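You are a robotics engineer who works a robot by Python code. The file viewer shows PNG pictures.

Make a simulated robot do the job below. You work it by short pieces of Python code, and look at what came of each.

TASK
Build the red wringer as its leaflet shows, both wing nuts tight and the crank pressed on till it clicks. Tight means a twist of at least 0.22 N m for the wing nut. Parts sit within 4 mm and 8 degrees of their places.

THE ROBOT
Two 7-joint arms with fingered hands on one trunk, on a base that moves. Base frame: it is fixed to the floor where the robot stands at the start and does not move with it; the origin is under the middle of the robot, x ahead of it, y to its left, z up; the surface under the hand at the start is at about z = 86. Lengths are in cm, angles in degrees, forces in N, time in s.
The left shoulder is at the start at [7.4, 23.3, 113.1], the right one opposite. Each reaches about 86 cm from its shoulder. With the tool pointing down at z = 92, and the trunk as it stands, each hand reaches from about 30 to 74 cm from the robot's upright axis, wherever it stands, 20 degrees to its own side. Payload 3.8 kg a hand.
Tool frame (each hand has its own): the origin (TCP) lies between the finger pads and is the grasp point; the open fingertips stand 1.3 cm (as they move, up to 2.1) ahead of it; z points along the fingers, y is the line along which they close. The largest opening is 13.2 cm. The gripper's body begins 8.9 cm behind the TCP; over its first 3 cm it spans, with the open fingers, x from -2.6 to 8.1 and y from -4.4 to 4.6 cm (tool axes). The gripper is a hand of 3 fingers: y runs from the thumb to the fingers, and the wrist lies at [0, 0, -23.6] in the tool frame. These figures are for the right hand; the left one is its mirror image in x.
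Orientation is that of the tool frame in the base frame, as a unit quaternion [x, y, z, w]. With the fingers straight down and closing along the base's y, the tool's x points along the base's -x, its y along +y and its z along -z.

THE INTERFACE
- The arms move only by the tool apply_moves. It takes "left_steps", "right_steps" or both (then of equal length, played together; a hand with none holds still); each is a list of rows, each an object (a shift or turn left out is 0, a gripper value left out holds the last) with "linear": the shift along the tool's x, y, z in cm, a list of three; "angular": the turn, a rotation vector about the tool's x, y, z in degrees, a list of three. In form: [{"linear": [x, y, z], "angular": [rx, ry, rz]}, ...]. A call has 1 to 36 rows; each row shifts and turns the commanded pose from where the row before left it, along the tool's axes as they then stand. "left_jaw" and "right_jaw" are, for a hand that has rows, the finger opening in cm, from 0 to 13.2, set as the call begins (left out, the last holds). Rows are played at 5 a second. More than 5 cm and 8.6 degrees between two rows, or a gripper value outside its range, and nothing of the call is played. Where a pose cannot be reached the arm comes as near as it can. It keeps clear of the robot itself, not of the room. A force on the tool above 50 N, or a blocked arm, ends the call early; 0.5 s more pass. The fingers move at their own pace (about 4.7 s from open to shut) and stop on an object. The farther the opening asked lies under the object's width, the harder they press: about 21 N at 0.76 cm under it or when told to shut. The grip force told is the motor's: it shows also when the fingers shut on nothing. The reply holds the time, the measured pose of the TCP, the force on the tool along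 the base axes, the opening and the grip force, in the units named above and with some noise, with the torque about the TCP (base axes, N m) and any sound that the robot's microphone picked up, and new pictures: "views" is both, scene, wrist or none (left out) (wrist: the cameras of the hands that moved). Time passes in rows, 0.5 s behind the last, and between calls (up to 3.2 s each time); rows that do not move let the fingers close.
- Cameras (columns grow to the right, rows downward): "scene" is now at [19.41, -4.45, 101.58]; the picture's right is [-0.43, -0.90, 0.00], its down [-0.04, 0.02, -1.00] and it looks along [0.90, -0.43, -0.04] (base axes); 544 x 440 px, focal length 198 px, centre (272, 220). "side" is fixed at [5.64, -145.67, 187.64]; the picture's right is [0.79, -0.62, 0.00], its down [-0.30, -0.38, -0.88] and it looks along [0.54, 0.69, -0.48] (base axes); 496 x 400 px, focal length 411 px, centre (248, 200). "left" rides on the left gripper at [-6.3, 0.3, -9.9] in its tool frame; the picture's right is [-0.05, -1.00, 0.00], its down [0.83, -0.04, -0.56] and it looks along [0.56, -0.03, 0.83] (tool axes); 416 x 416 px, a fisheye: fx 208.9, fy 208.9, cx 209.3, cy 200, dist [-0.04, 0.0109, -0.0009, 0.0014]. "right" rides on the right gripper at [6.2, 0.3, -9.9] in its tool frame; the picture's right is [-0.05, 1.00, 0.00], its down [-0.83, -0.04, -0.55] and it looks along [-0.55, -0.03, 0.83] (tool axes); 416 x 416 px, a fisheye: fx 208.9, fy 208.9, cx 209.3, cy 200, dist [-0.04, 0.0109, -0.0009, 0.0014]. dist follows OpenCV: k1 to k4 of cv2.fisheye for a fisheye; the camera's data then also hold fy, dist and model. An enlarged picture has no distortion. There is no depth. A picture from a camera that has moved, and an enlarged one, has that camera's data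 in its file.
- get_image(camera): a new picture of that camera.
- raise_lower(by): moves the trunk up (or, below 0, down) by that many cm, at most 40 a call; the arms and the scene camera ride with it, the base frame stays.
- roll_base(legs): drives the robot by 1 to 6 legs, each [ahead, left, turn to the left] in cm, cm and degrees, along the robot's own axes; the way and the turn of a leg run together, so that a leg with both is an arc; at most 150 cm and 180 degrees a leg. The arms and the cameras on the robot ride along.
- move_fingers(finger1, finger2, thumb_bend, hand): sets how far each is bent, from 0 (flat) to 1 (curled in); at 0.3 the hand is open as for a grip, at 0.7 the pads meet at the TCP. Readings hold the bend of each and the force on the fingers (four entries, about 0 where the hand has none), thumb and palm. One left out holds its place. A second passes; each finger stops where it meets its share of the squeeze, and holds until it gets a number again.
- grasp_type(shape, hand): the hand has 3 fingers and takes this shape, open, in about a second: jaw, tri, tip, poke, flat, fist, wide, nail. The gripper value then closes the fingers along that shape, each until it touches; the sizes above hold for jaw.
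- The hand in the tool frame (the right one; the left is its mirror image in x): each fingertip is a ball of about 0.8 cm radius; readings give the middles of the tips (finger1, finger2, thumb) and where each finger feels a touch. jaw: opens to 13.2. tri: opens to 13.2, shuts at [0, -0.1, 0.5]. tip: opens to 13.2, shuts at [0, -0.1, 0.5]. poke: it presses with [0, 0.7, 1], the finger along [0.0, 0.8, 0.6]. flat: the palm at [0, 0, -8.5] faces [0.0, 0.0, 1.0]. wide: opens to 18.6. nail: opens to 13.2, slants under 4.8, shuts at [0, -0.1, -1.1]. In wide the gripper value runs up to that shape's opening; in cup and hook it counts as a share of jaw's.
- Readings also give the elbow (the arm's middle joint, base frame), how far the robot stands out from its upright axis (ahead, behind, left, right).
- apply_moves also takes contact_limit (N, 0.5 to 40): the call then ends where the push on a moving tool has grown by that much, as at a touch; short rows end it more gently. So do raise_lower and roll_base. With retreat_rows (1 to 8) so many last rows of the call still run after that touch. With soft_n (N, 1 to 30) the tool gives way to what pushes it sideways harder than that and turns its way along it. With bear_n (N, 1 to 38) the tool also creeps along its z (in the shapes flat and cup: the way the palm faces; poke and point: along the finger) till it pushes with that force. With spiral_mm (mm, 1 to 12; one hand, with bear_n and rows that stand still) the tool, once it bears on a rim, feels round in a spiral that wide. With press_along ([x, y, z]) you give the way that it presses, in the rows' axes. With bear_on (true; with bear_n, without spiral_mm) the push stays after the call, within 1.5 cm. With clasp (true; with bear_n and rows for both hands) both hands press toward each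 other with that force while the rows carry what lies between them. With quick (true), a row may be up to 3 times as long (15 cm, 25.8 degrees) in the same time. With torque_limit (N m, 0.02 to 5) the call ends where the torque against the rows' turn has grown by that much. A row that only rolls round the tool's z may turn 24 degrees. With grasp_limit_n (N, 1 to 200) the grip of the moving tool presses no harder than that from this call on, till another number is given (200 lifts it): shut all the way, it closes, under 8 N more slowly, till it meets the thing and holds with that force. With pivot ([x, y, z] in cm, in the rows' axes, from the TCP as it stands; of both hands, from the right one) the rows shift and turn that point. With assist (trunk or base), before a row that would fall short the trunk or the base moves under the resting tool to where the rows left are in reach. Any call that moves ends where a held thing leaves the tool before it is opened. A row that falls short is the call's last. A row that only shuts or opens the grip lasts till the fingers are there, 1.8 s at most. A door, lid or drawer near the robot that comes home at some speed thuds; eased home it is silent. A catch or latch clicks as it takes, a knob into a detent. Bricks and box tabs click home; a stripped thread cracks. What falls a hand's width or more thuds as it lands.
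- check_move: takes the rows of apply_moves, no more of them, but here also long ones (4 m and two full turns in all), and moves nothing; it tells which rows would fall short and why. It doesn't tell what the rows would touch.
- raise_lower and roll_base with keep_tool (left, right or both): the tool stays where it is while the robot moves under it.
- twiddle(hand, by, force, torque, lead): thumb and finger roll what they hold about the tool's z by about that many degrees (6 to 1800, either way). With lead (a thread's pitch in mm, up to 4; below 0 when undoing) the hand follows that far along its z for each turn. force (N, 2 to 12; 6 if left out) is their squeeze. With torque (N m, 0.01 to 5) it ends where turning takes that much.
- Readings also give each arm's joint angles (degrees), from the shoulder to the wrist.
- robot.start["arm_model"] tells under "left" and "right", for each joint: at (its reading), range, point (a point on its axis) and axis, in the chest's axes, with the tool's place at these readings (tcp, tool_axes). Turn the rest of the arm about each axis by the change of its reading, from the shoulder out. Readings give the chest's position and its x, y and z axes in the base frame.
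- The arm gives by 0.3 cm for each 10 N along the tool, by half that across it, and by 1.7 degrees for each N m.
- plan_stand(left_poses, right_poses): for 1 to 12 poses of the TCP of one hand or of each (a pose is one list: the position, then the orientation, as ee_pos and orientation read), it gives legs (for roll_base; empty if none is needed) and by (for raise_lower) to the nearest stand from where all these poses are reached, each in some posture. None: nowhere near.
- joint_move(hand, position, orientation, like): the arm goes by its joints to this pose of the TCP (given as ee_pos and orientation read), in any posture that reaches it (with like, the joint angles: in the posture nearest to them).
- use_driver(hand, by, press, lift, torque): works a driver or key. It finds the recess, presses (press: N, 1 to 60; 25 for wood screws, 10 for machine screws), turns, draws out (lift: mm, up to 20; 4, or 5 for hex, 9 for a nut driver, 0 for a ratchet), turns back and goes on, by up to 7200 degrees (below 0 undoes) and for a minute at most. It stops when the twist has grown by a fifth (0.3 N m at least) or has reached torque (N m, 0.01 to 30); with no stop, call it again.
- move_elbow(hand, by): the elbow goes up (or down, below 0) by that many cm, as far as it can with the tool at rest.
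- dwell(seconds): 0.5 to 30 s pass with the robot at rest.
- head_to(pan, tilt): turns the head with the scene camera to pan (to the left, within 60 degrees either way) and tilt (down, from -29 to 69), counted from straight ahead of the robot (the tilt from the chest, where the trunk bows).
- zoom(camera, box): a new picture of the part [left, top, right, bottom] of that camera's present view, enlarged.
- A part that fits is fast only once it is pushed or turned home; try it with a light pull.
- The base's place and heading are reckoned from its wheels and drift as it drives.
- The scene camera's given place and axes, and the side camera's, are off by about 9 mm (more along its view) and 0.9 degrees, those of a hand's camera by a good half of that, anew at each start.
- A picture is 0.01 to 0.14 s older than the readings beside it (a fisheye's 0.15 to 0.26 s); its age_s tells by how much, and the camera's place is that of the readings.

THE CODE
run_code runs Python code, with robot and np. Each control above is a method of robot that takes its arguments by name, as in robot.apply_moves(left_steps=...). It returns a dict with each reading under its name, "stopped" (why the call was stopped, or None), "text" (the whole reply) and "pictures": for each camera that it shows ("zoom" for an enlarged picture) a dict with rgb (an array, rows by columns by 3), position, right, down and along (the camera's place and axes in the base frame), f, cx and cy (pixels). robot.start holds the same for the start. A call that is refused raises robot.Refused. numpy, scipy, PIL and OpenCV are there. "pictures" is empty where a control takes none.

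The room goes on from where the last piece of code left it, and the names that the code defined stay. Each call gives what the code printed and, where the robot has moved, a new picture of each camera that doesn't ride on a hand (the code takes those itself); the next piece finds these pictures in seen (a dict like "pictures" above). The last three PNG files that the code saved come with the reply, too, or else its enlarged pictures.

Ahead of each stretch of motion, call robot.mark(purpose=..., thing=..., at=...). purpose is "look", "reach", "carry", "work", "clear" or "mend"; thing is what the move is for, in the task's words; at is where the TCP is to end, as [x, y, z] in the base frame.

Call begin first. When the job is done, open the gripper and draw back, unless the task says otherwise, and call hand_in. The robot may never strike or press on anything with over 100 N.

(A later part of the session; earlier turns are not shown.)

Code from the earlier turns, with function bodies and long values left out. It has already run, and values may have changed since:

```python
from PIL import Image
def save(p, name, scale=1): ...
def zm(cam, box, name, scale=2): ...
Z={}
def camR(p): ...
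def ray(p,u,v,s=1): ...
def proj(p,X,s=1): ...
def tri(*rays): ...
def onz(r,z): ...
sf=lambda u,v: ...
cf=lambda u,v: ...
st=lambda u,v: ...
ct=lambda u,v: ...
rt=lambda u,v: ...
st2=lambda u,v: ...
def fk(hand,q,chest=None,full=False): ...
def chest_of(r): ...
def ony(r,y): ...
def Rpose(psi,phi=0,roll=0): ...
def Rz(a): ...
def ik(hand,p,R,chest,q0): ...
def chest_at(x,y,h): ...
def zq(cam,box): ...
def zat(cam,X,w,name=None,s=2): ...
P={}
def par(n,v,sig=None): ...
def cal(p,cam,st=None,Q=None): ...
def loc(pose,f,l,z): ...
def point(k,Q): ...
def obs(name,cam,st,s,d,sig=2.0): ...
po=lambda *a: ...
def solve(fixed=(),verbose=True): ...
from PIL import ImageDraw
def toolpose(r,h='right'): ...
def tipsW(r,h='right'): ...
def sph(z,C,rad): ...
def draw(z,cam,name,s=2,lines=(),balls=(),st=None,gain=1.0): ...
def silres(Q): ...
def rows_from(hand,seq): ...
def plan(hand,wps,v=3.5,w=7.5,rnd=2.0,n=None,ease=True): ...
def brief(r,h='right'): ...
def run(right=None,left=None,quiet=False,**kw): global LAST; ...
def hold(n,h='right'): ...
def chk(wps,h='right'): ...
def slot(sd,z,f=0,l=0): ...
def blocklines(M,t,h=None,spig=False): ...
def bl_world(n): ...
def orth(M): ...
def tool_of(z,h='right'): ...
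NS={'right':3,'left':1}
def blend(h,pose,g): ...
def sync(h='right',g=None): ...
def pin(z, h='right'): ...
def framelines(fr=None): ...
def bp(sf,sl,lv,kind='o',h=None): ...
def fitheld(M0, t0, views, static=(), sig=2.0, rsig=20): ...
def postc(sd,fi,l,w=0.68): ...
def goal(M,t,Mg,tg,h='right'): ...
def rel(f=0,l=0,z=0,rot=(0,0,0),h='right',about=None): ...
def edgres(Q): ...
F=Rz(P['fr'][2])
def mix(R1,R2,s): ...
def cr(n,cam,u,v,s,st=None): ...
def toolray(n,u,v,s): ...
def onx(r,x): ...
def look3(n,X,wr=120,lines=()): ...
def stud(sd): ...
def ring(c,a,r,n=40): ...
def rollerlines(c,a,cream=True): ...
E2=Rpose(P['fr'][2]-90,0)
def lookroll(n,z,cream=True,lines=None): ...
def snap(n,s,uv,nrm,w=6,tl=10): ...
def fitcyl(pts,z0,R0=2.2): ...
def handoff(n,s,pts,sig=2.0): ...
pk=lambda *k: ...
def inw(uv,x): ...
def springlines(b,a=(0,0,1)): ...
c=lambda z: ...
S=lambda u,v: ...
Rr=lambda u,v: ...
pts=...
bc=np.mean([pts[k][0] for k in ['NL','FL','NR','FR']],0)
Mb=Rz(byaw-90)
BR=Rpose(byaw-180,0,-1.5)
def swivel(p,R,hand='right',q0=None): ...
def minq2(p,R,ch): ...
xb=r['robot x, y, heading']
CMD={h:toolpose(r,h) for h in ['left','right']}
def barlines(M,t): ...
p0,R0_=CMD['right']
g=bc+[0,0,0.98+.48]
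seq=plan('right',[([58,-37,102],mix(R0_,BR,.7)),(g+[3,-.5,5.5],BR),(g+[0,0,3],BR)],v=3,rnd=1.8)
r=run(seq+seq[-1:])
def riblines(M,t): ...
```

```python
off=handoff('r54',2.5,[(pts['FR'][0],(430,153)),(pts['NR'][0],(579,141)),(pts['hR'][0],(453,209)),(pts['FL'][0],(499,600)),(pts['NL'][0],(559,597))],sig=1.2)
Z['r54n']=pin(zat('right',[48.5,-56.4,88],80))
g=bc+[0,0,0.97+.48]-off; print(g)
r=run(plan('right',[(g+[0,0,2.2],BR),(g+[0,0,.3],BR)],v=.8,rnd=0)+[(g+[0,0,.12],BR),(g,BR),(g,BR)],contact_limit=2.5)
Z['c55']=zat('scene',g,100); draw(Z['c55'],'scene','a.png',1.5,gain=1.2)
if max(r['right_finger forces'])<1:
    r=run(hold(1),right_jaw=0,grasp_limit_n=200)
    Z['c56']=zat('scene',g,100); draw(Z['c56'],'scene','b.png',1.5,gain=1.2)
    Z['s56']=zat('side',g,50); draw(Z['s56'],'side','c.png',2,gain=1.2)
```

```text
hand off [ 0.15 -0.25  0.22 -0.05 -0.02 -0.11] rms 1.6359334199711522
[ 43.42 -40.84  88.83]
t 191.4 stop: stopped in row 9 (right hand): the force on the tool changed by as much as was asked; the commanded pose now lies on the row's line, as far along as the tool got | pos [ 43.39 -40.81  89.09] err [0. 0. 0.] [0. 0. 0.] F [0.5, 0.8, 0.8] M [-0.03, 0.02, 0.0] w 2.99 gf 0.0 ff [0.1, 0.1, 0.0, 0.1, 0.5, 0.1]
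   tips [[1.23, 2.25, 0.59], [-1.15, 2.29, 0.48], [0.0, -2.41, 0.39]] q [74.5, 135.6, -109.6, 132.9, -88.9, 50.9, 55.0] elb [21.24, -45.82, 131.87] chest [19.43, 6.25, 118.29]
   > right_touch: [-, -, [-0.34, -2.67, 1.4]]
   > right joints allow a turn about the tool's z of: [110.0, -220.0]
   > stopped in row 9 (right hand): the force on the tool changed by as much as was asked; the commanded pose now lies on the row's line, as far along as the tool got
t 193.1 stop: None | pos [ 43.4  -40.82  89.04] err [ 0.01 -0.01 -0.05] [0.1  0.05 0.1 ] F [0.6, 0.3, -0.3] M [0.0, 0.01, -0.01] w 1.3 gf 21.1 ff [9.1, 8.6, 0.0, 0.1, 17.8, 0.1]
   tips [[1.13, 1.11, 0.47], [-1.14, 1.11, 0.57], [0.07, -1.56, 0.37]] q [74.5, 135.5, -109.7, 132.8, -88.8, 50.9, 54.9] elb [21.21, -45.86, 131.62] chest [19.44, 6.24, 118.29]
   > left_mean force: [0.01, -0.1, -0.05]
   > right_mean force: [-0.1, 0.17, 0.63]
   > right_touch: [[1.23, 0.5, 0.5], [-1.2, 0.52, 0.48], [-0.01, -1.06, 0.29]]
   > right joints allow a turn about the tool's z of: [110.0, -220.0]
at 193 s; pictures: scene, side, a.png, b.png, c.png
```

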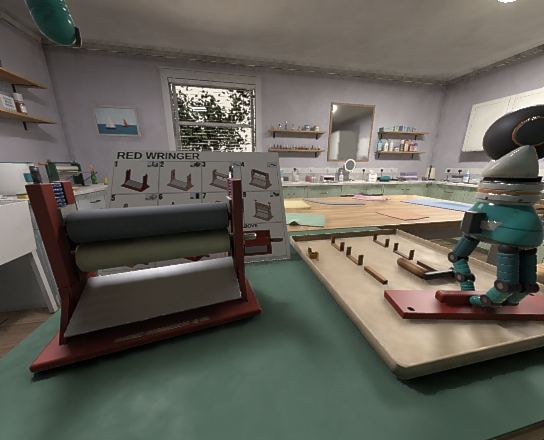

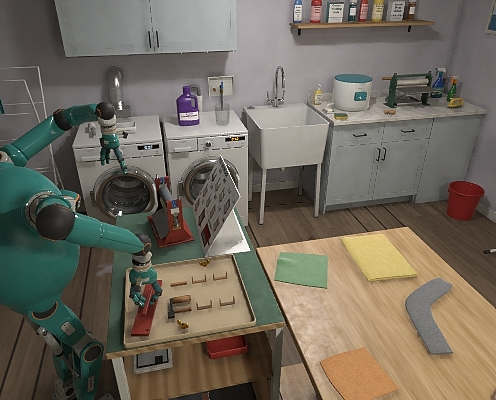

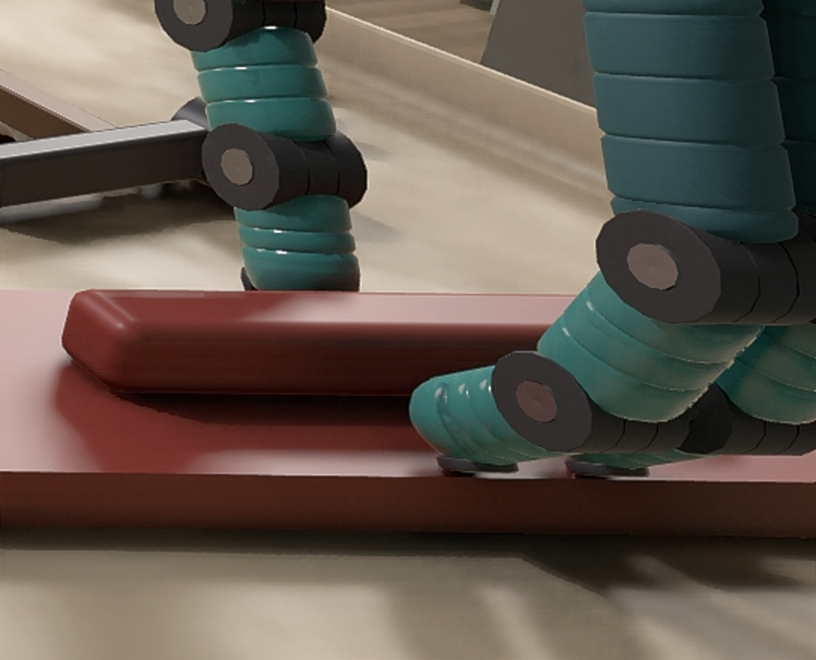

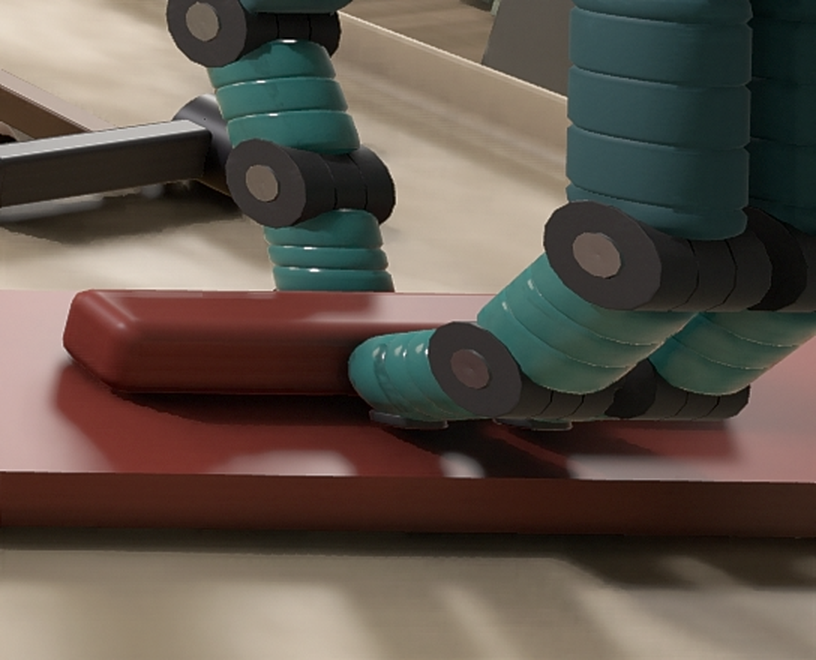

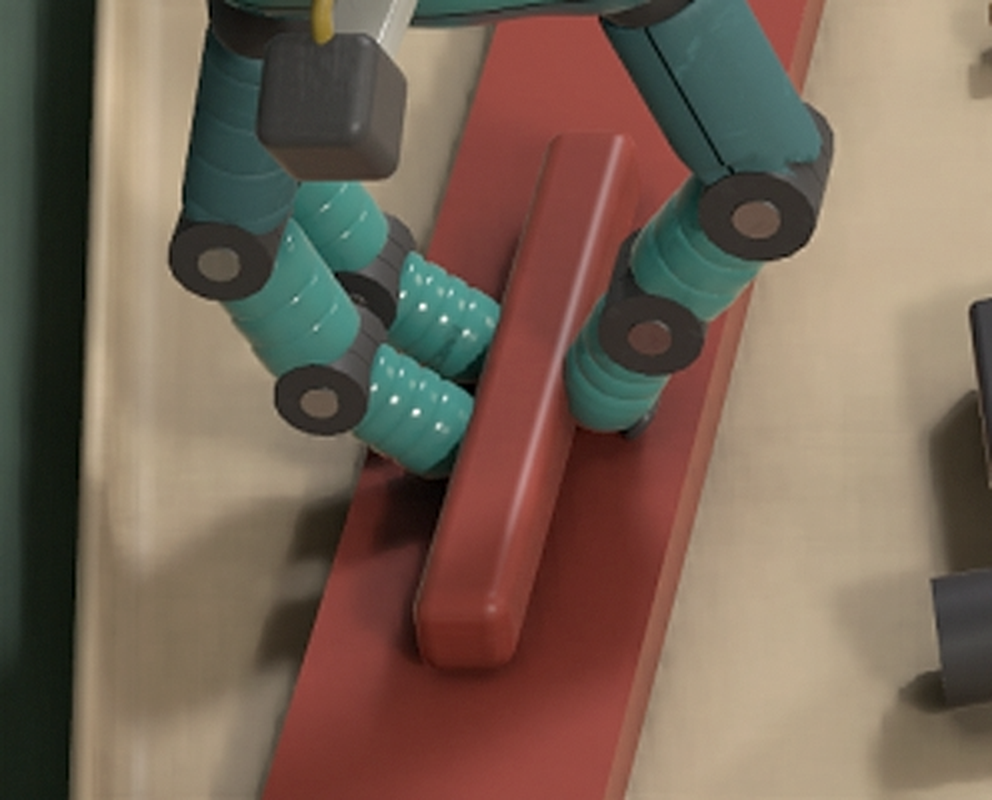

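```python
NS['right']=0; sync()
robot.mark(purpose='carry',thing='top bar',at=[float(v) for v in slot(0,109.3)])
p0,R0_=CMD['right']
r=run([(p0+[0,0,z],R0_) for z in (.2,.6,1.3,2.2,3.0)])
w=-r['right_force'][2]
Z['c57']=zat('scene',g+[0,0,3],200); draw(Z['c57'],'scene','a.png',2,gain=1.2,lines=barlines(Mb,bc+[0,0,3]))
if 0.3<w<10 and r['right_grip_width']>1.0 and np.abs(r['right_torque']).max()<.12:
    B2=Rpose(P['fr'][2]-90,0,-1.5); tg=slot(0,108.75+.8+1.13+1.45,f=-.27-.15,l=-.1); p0,R0_=CMD['right']
    seq=plan('right',[([52,-40,101],R0_),([60,-30,114],mix(R0_,B2,.5)),(tg+[-1,-3,3],B2),(tg,B2)],v=2.8,rnd=2.0)
    print([np.round(s[0],1).tolist() for s in seq])
    r=run(seq+seq[-1:]*3); sync()
```

```text
sync [ 43.32 -40.89  89.06] meas-cmd [-0.07 -0.08 -0.03] [0.05 0.01 0.01]
t 194.5 stop: None | pos [ 43.32 -40.9   92.06] err [ 0.   -0.01 -0.  ] [0.05 0.04 0.09] F [-0.5, -0.1, -5.6] M [0.03, 0.01, -0.02] w 1.3 gf 21.0 ff [8.9, 8.5, 0.0, 0.0, 17.6, 0.0]
   tips [[1.13, 1.11, 0.47], [-1.14, 1.11, 0.57], [-0.01, -1.69, 0.32]] q [74.9, 139.5, -104.0, 134.0, -84.0, 56.4, 52.0] elb [19.42, -44.78, 132.66] chest [19.46, 6.21, 118.29]
   > right_touch: [[1.23, 0.53, 0.54], [-1.25, 0.49, 0.55], [-0.03, -1.13, 0.33]]
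   > right joints allow a turn about the tool's z of: [120.0, -220.0]
[[44.3, -40.8, 93.0], [46.2, -40.6, 95.0], [48.1, -40.4, 96.9], [49.9, -40.2, 98.9], [51.7, -39.7, 100.8], [53.1, -38.6, 102.8], [54.3, -37.1, 104.7], [55.5, -35.6, 106.7], [56.7, -34.1, 108.6], [57.9, -32.6, 110.5], [59.1, -31.1, 112.4], [60.3, -29.3, 113.7], [61.5, -27.0, 114.1], [62.8, -24.6, 114.2], [64.1, -22.2, 114.3], [65.3, -19.8, 114.5], [66.6, -17.4, 114.6], [67.9, -15.0, 114.7], [69.1, -12.6, 114.8], [70.4, -10.1, 114.9], [71.6, -7.7, 115.0], [72.8, -5.4, 114.8], [73.7, -3.3, 113.7], [74.1, -2.1, 112.6], [74.3, -1.6, 112.1]]
t 200.1 stop: None | pos [ 74.26  -1.47 112.12] err [-0.03  0.12 -0.01] [ 0.2   0.03 -0.01] F [0.5, 0.4, -4.3] M [0.05, -0.04, -0.01] w 1.3 gf 21.5 ff [8.8, 8.6, 0.0, 0.0, 17.4, 0.0]
   tips [[1.13, 1.11, 0.47], [-1.14, 1.11, 0.57], [0.05, -1.53, 0.27]] q [105.9, 54.3, -73.9, 78.7, -73.3, 100.4, 75.1] elb [57.31, -25.09, 129.97] chest [19.48, 6.24, 118.28]
   > left_mean force: [-0.11, -0.07, 0.31]
   > right_mean force: [0.13, -0.01, -5.71]
   > right_touch: [[1.26, 0.48, 0.56], [-1.23, 0.52, 0.49], [0.03, -1.08, 0.27]]
   > right joints allow a turn about the tool's z of: [100.0, -250.0]
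sync [ 74.3   -1.56 112.14] meas-cmd [0.   0.05 0.02] [ 0.1  -0.01 -0.03]
at 200 s; pictures: scene, side, a.png
```

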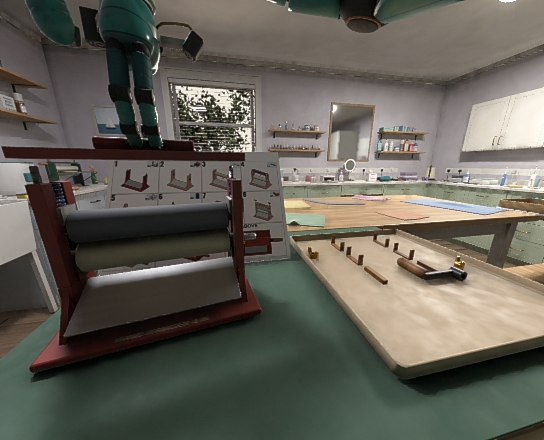

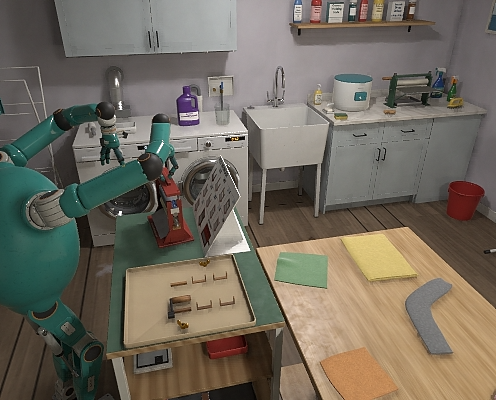

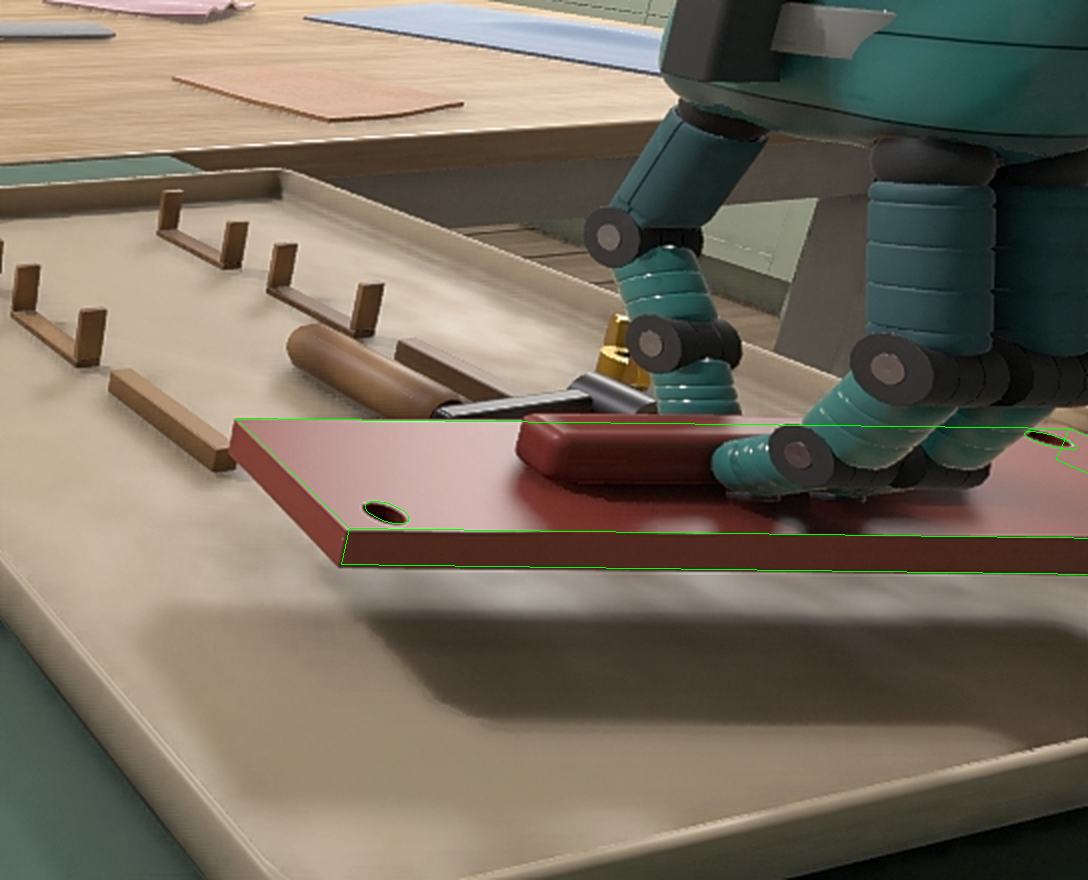

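```python
def lookbar(n,z):
    L=barlines(F,slot(0,z))
    Z['cL'+n]=zat('scene',slot(1,z-1,f=-2),91); draw(Z['cL'+n],'scene','a.png',2,gain=1.4,lines=L)
    Z['cR'+n]=zat('scene',slot(-1,z-1),91); draw(Z['cR'+n],'scene','b.png',2,gain=1.4,lines=L)
    Z['s'+n]=zat('side',slot(-.4,z),62); draw(Z['s'+n],'side','c.png',2.4,gain=1.2,lines=L)
lookbar('58',110.68)
```

```text
at 200 s; pictures: a.png, b.png, c.png
```

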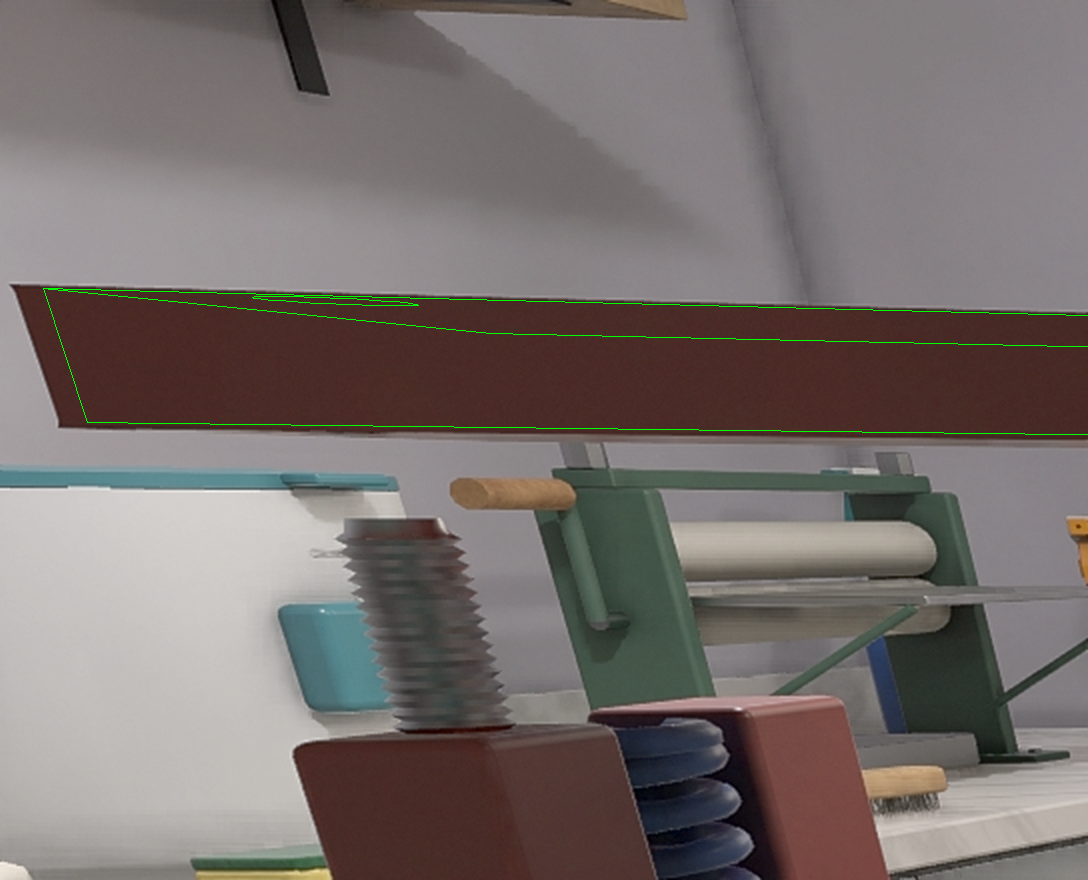

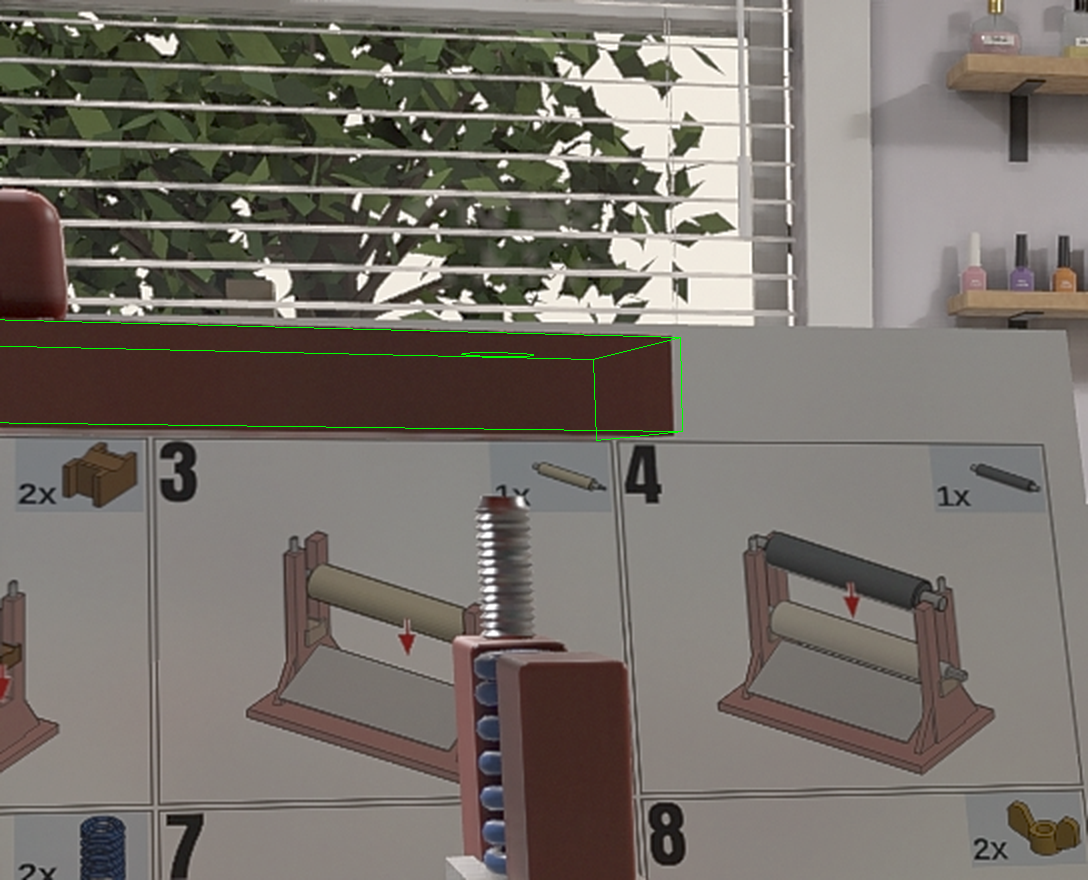

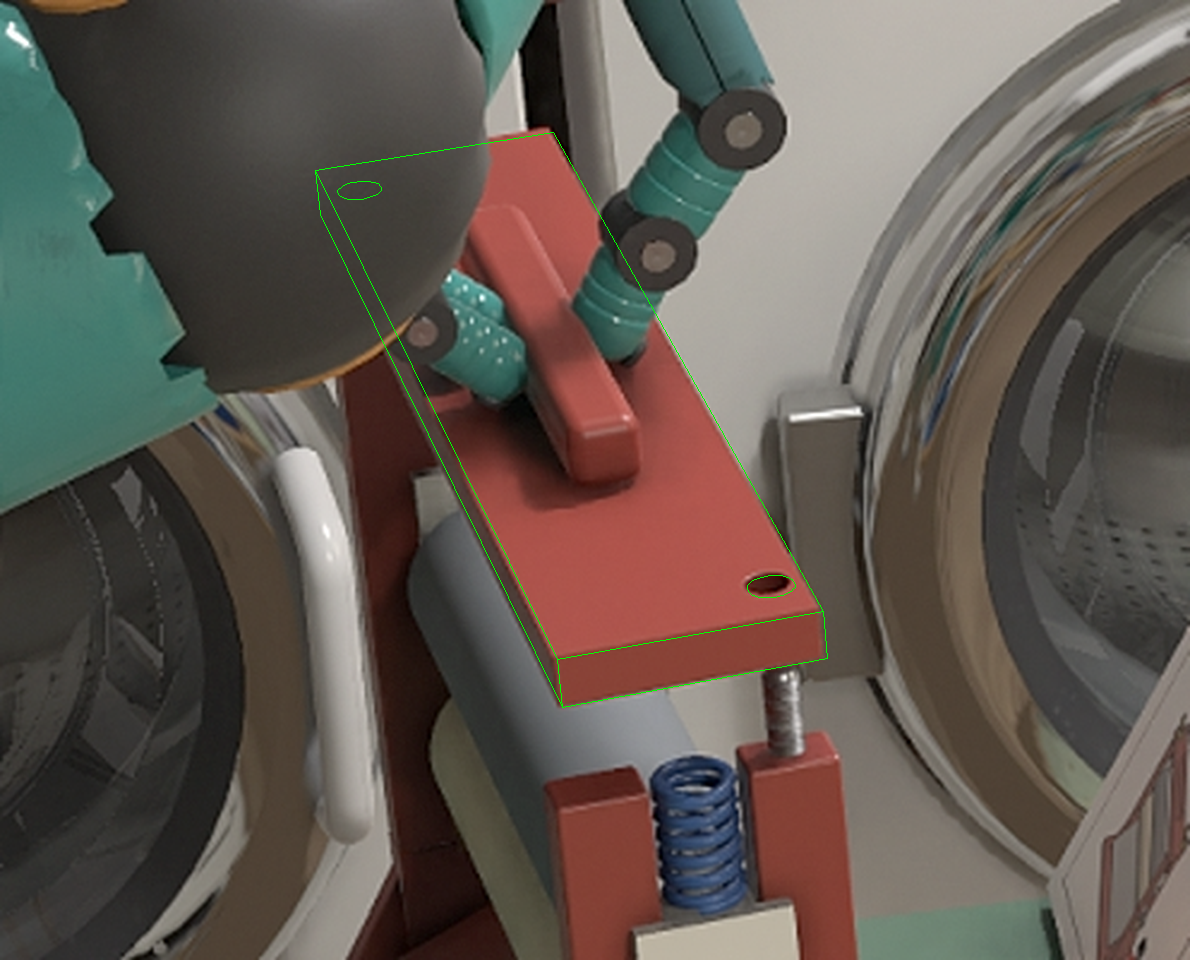

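```python
print(CMD['right'])
lookbar('60',110.68)
```

```text
(array([ 74.3 ,  -1.56, 112.14]), array([[-0.28, -0.96, -0.03],
       [-0.96,  0.28,  0.01],
       [-0.  ,  0.03, -1.  ]]))
at 200 s; pictures: a.png, b.png, c.png
```

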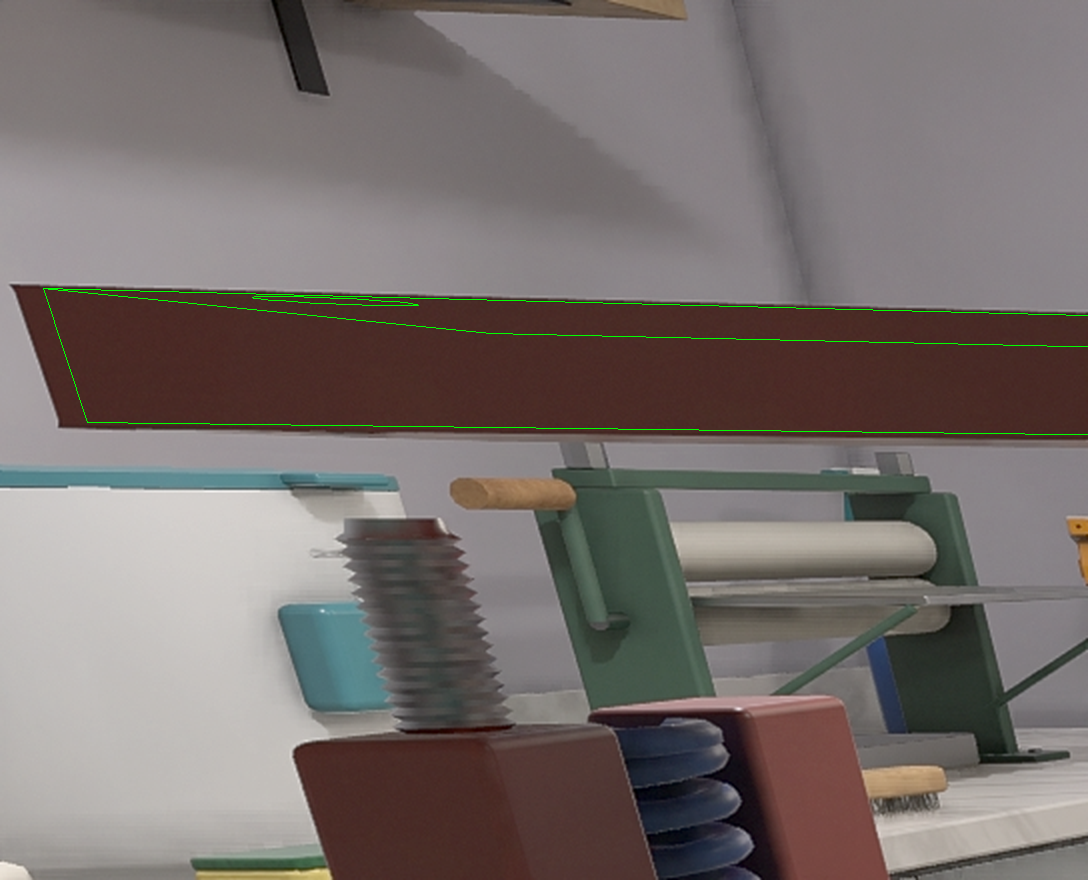

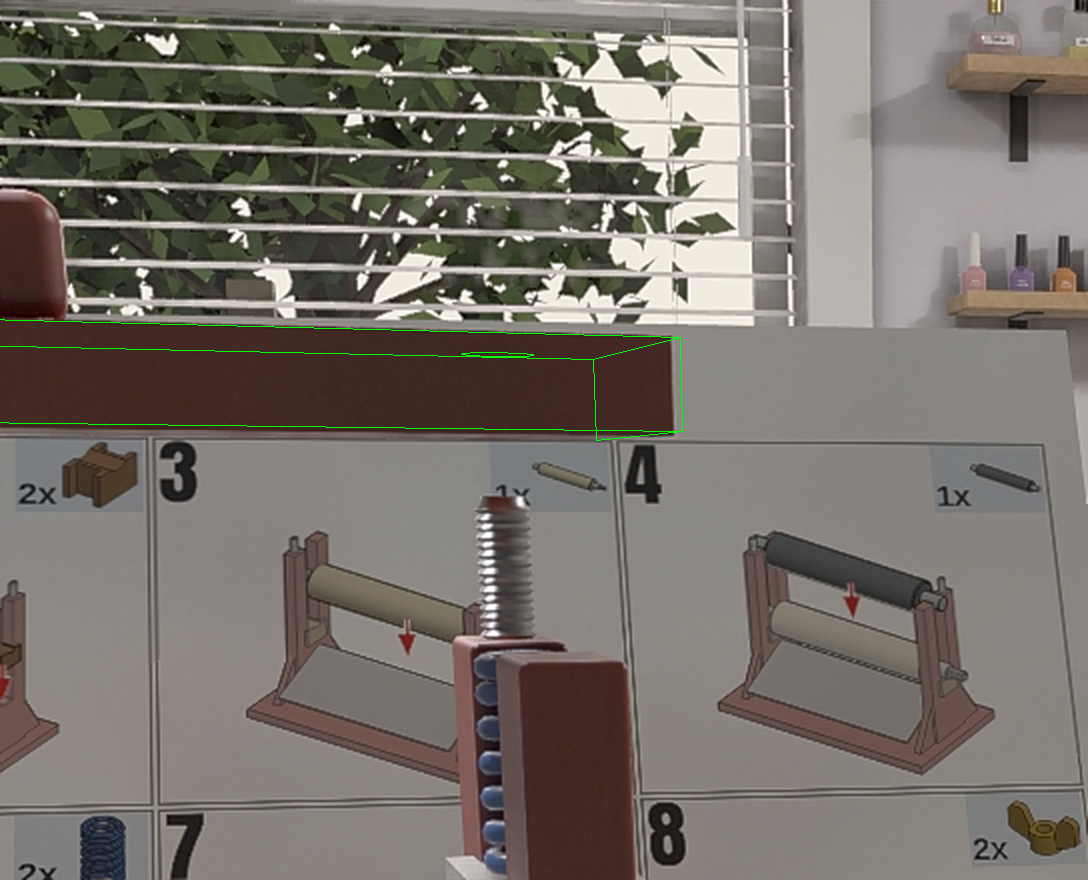

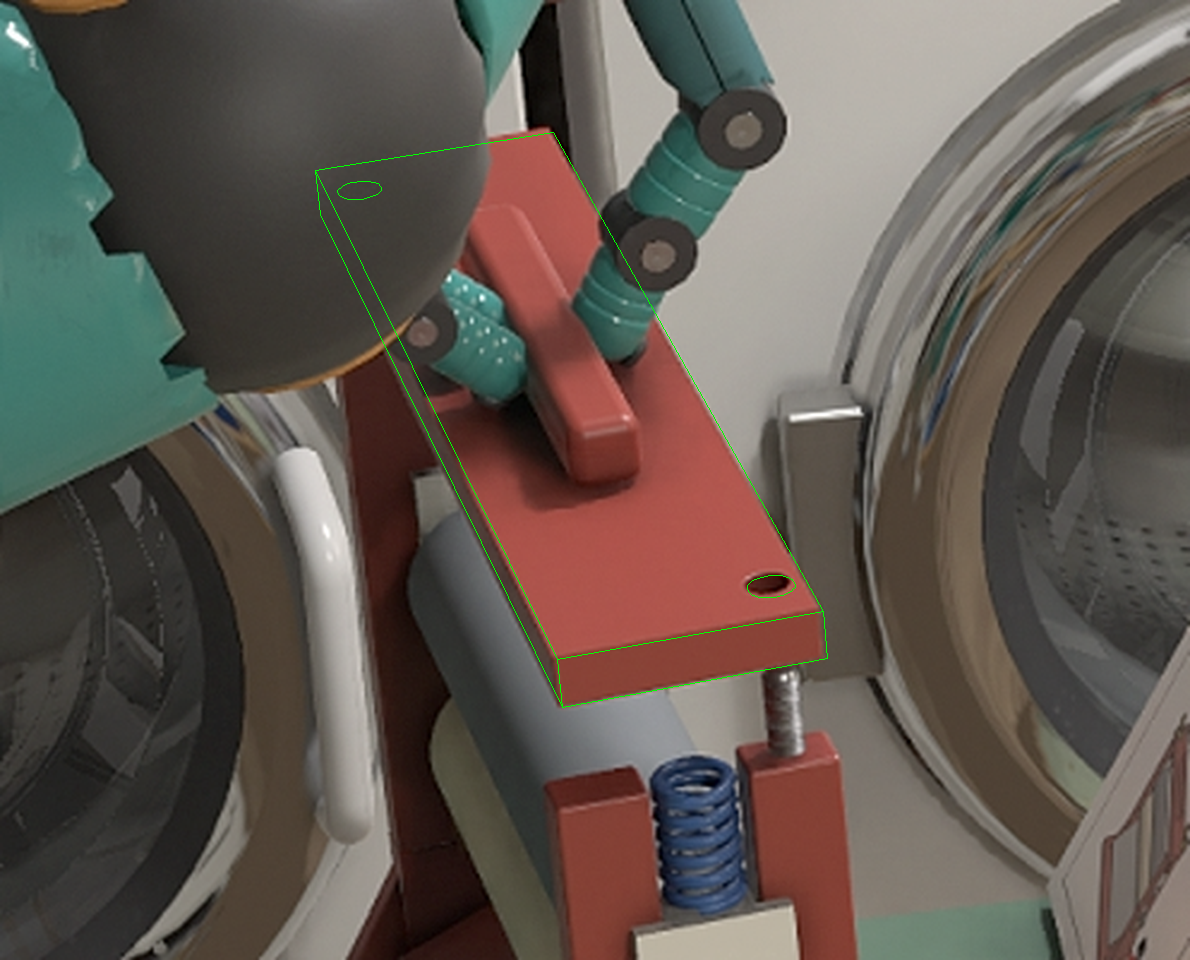

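```python
robot.mark(purpose='carry',thing='top bar',at=list(rel(0.03,-0.12,-2.8)[0]))
seq=[rel(0.03,-0.12,-0.25),rel(0.03,-0.12,-0.5)]+[rel(0.03,-0.12,-z) for z in (0.75,1.0,1.25,1.55,1.9,2.25,2.55,2.75,2.9,3.0)]
r=run(right=seq,contact_limit=4)
lookbar('61',107.87)
```

```text
t 203.3 stop: stopped in row 12 (right hand): the force on the tool changed by as much as was asked; the commanded pose now lies on the row's line, as far along as the tool got | pos [ 74.2   -1.68 109.32] err [0. 0. 0.] [0. 0. 0.] F [0.3, 0.0, -4.0] M [-0.03, 0.01, 0.03] w 1.29 gf 21.1 ff [9.8, 8.8, 0.0, 0.1, 18.6, 0.0]
   tips [[1.18, 0.96, 0.49], [-1.14, 1.11, 0.57], [-0.02, -1.77, 0.23]] q [103.2, 54.7, -74.5, 81.1, -74.7, 97.6, 75.7] elb [57.4, -25.83, 128.76] chest [19.47, 6.24, 118.28]
   > right_touch: [[1.11, 0.49, 0.53], [-1.14, 0.56, 0.46], [-0.02, -1.12, 0.34]]
   > right joints allow a turn about the tool's z of: [100.0, -250.0]
   > stopped in row 12 (right hand): the force on the tool changed by as much as was asked; the commanded pose now lies on the row's line, as far along as the tool got
at 203 s; pictures: scene, side, a.png, b.png, c.png
```

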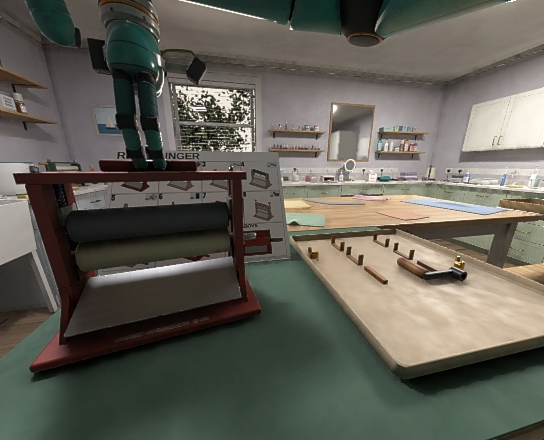

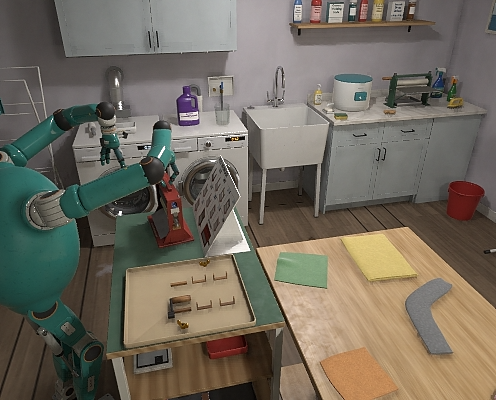

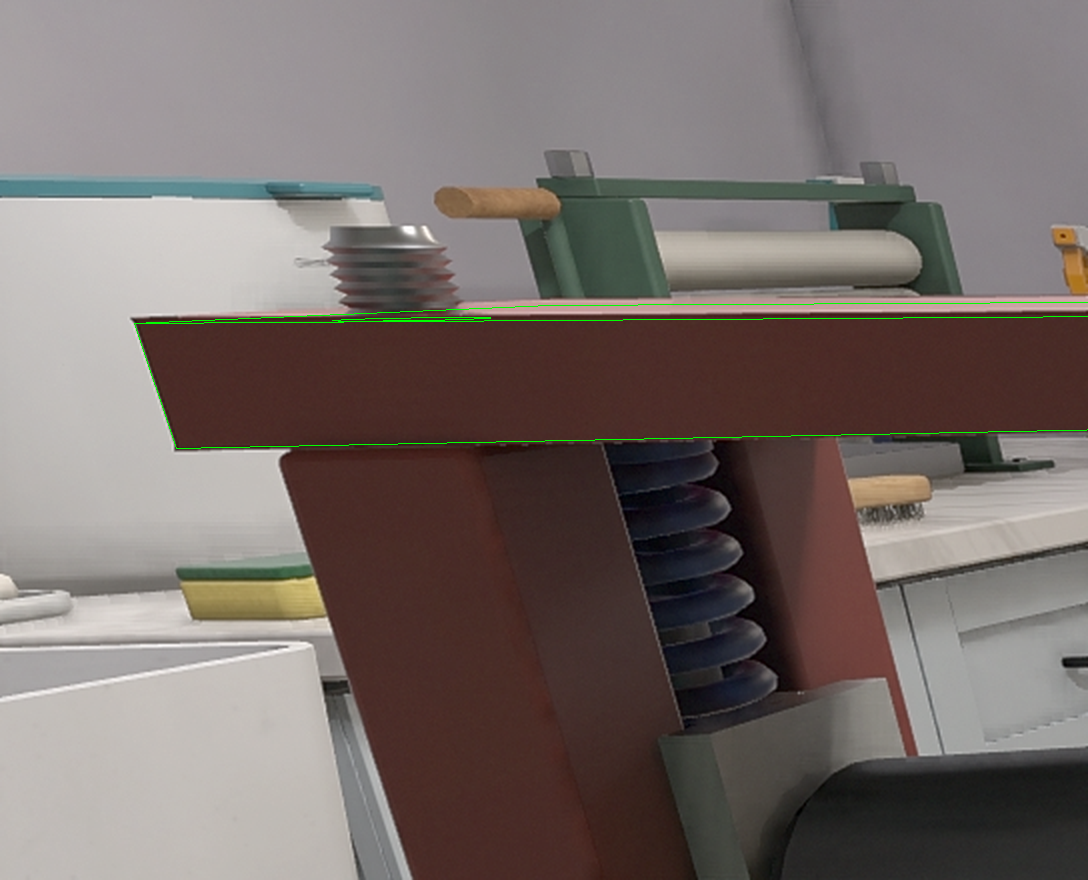

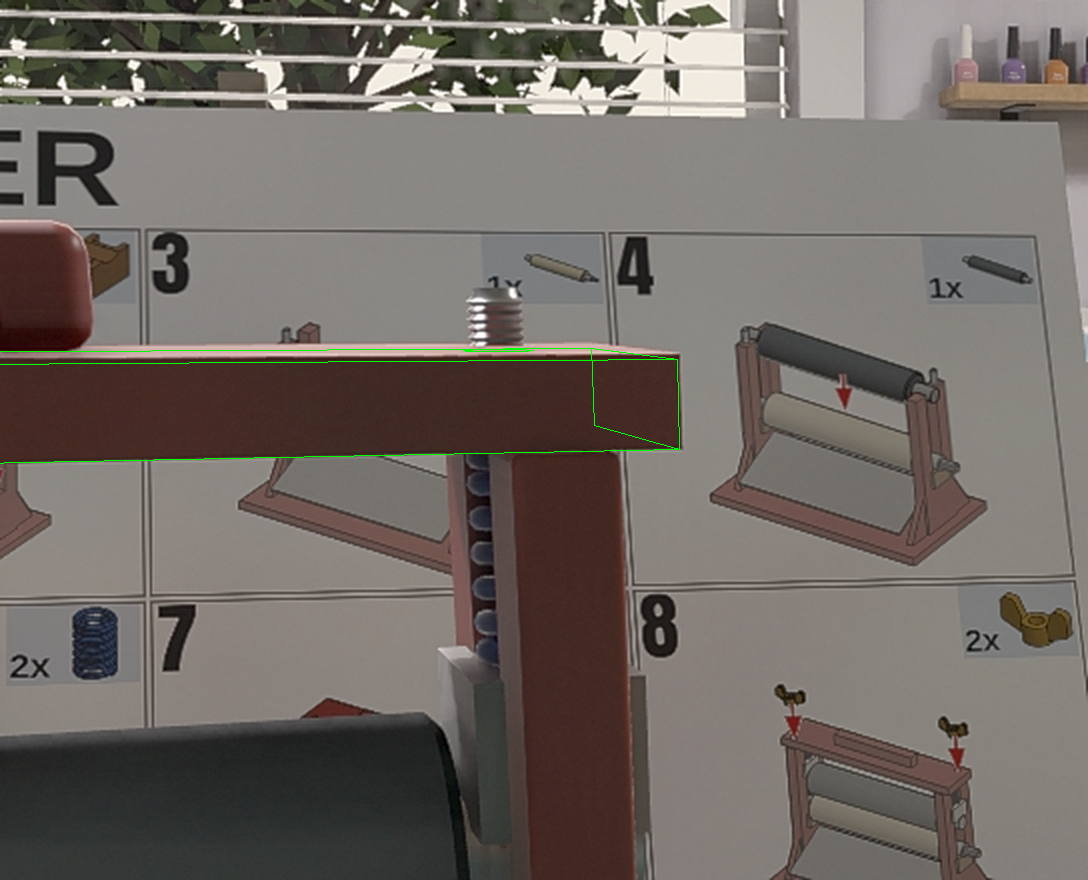

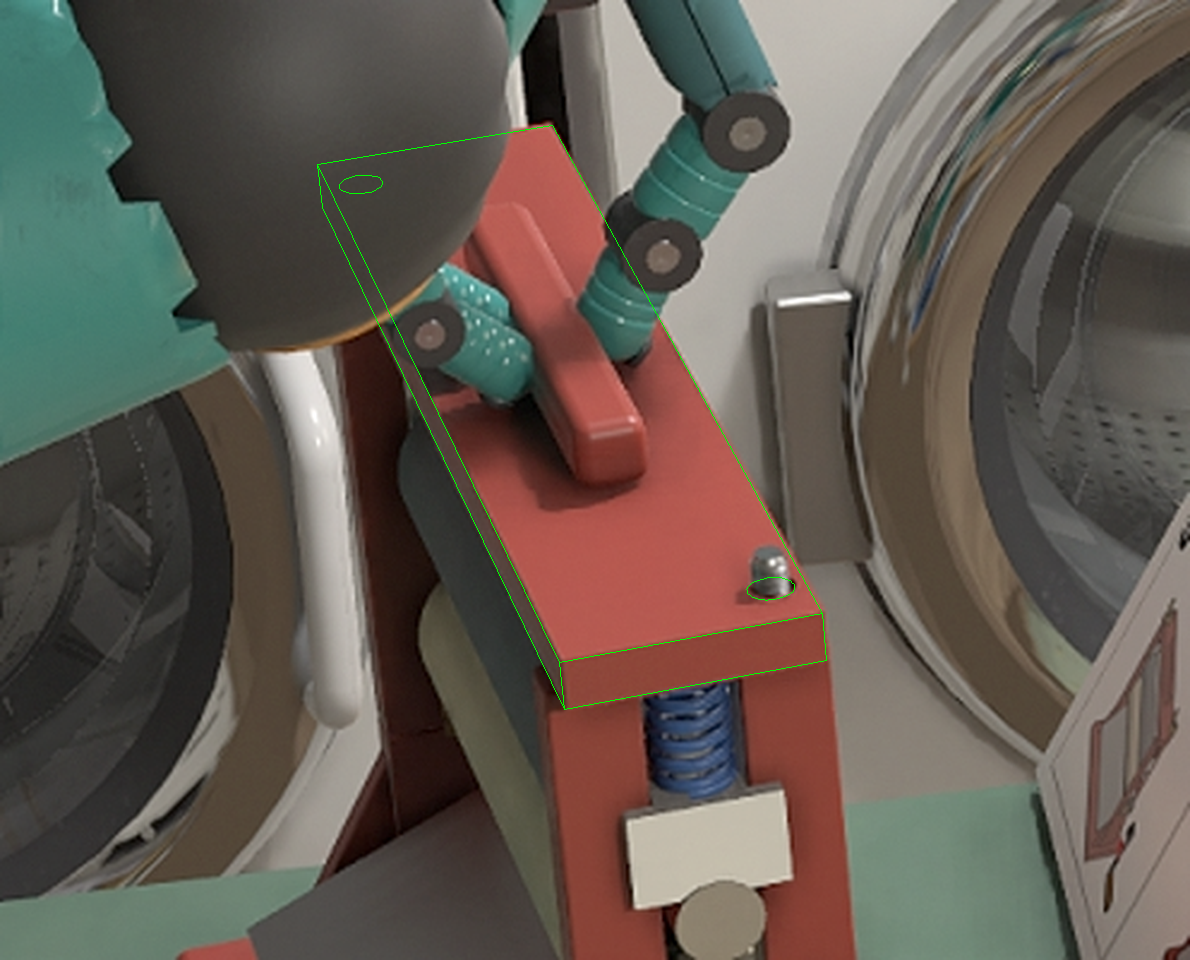

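```python
n1=np.array([71.7,-33.7,87.64]); n2=np.array([48.5,-56.5,87.65])
for n,X in (('n1',n1),('n2',n2)):
    Z['c62'+n]=zat('scene',X,91); Z['s62'+n]=zat('side',X,83)
def crop(z,cam,X,hw,s,gain=1.4,lines=(),st=None):
    zc=cal(z,cam,st); u,v=proj(zc,np.array(X,float),1); u0,v0=int(u-hw),int(v-hw)
    a=np.asarray(z['rgb']).astype(float); a=255*(a/255)**(1/gain)
    im=Image.fromarray(a.astype(np.uint8)).crop((u0,v0,u0+2*hw,v0+2*hw)).resize((2*hw*s,2*hw*s),Image.BICUBIC); d=ImageDraw.Draw(im)
    for l in lines: d.line([tuple((p-[u0,v0])*s-0.5) for p in proj(zc,np.array(l),1)],fill=(0,255,0),width=1)
    return im,(u0,v0,s)
def side_by(ims,name):
    W=sum(i.width for i in ims); H=max(i.height for i in ims); o=Image.new('RGB',(W,H)); x=0
    for i in ims: o.paste(i,(x,0)); x+=i.width
    o.save(name)
CR={}
for n,X,nm in (('n1',n1,'a.png'),('n2',n2,'b.png')):
    a,CR['c'+n]=crop(Z['c62'+n],'scene',X,60,5); b,CR['s'+n]=crop(Z['s62'+n],'side',X,50,6)
    side_by([a,b],nm)
print(CR)
a,k=crop(Z['r54n'],'right',n2,100,4); a.save('c.png'); print(k,Z['r54n']['tool'][0])
```

```text
{'cn1': (207, 159, 5), 'sn1': (200, 142, 6), 'cn2': (208, 159, 5), 'sn2': (202, 138, 6)}
(117, 206, 4) [ 43.54 -41.11  92.14]
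at 203 s; pictures: a.png, b.png, c.png
```

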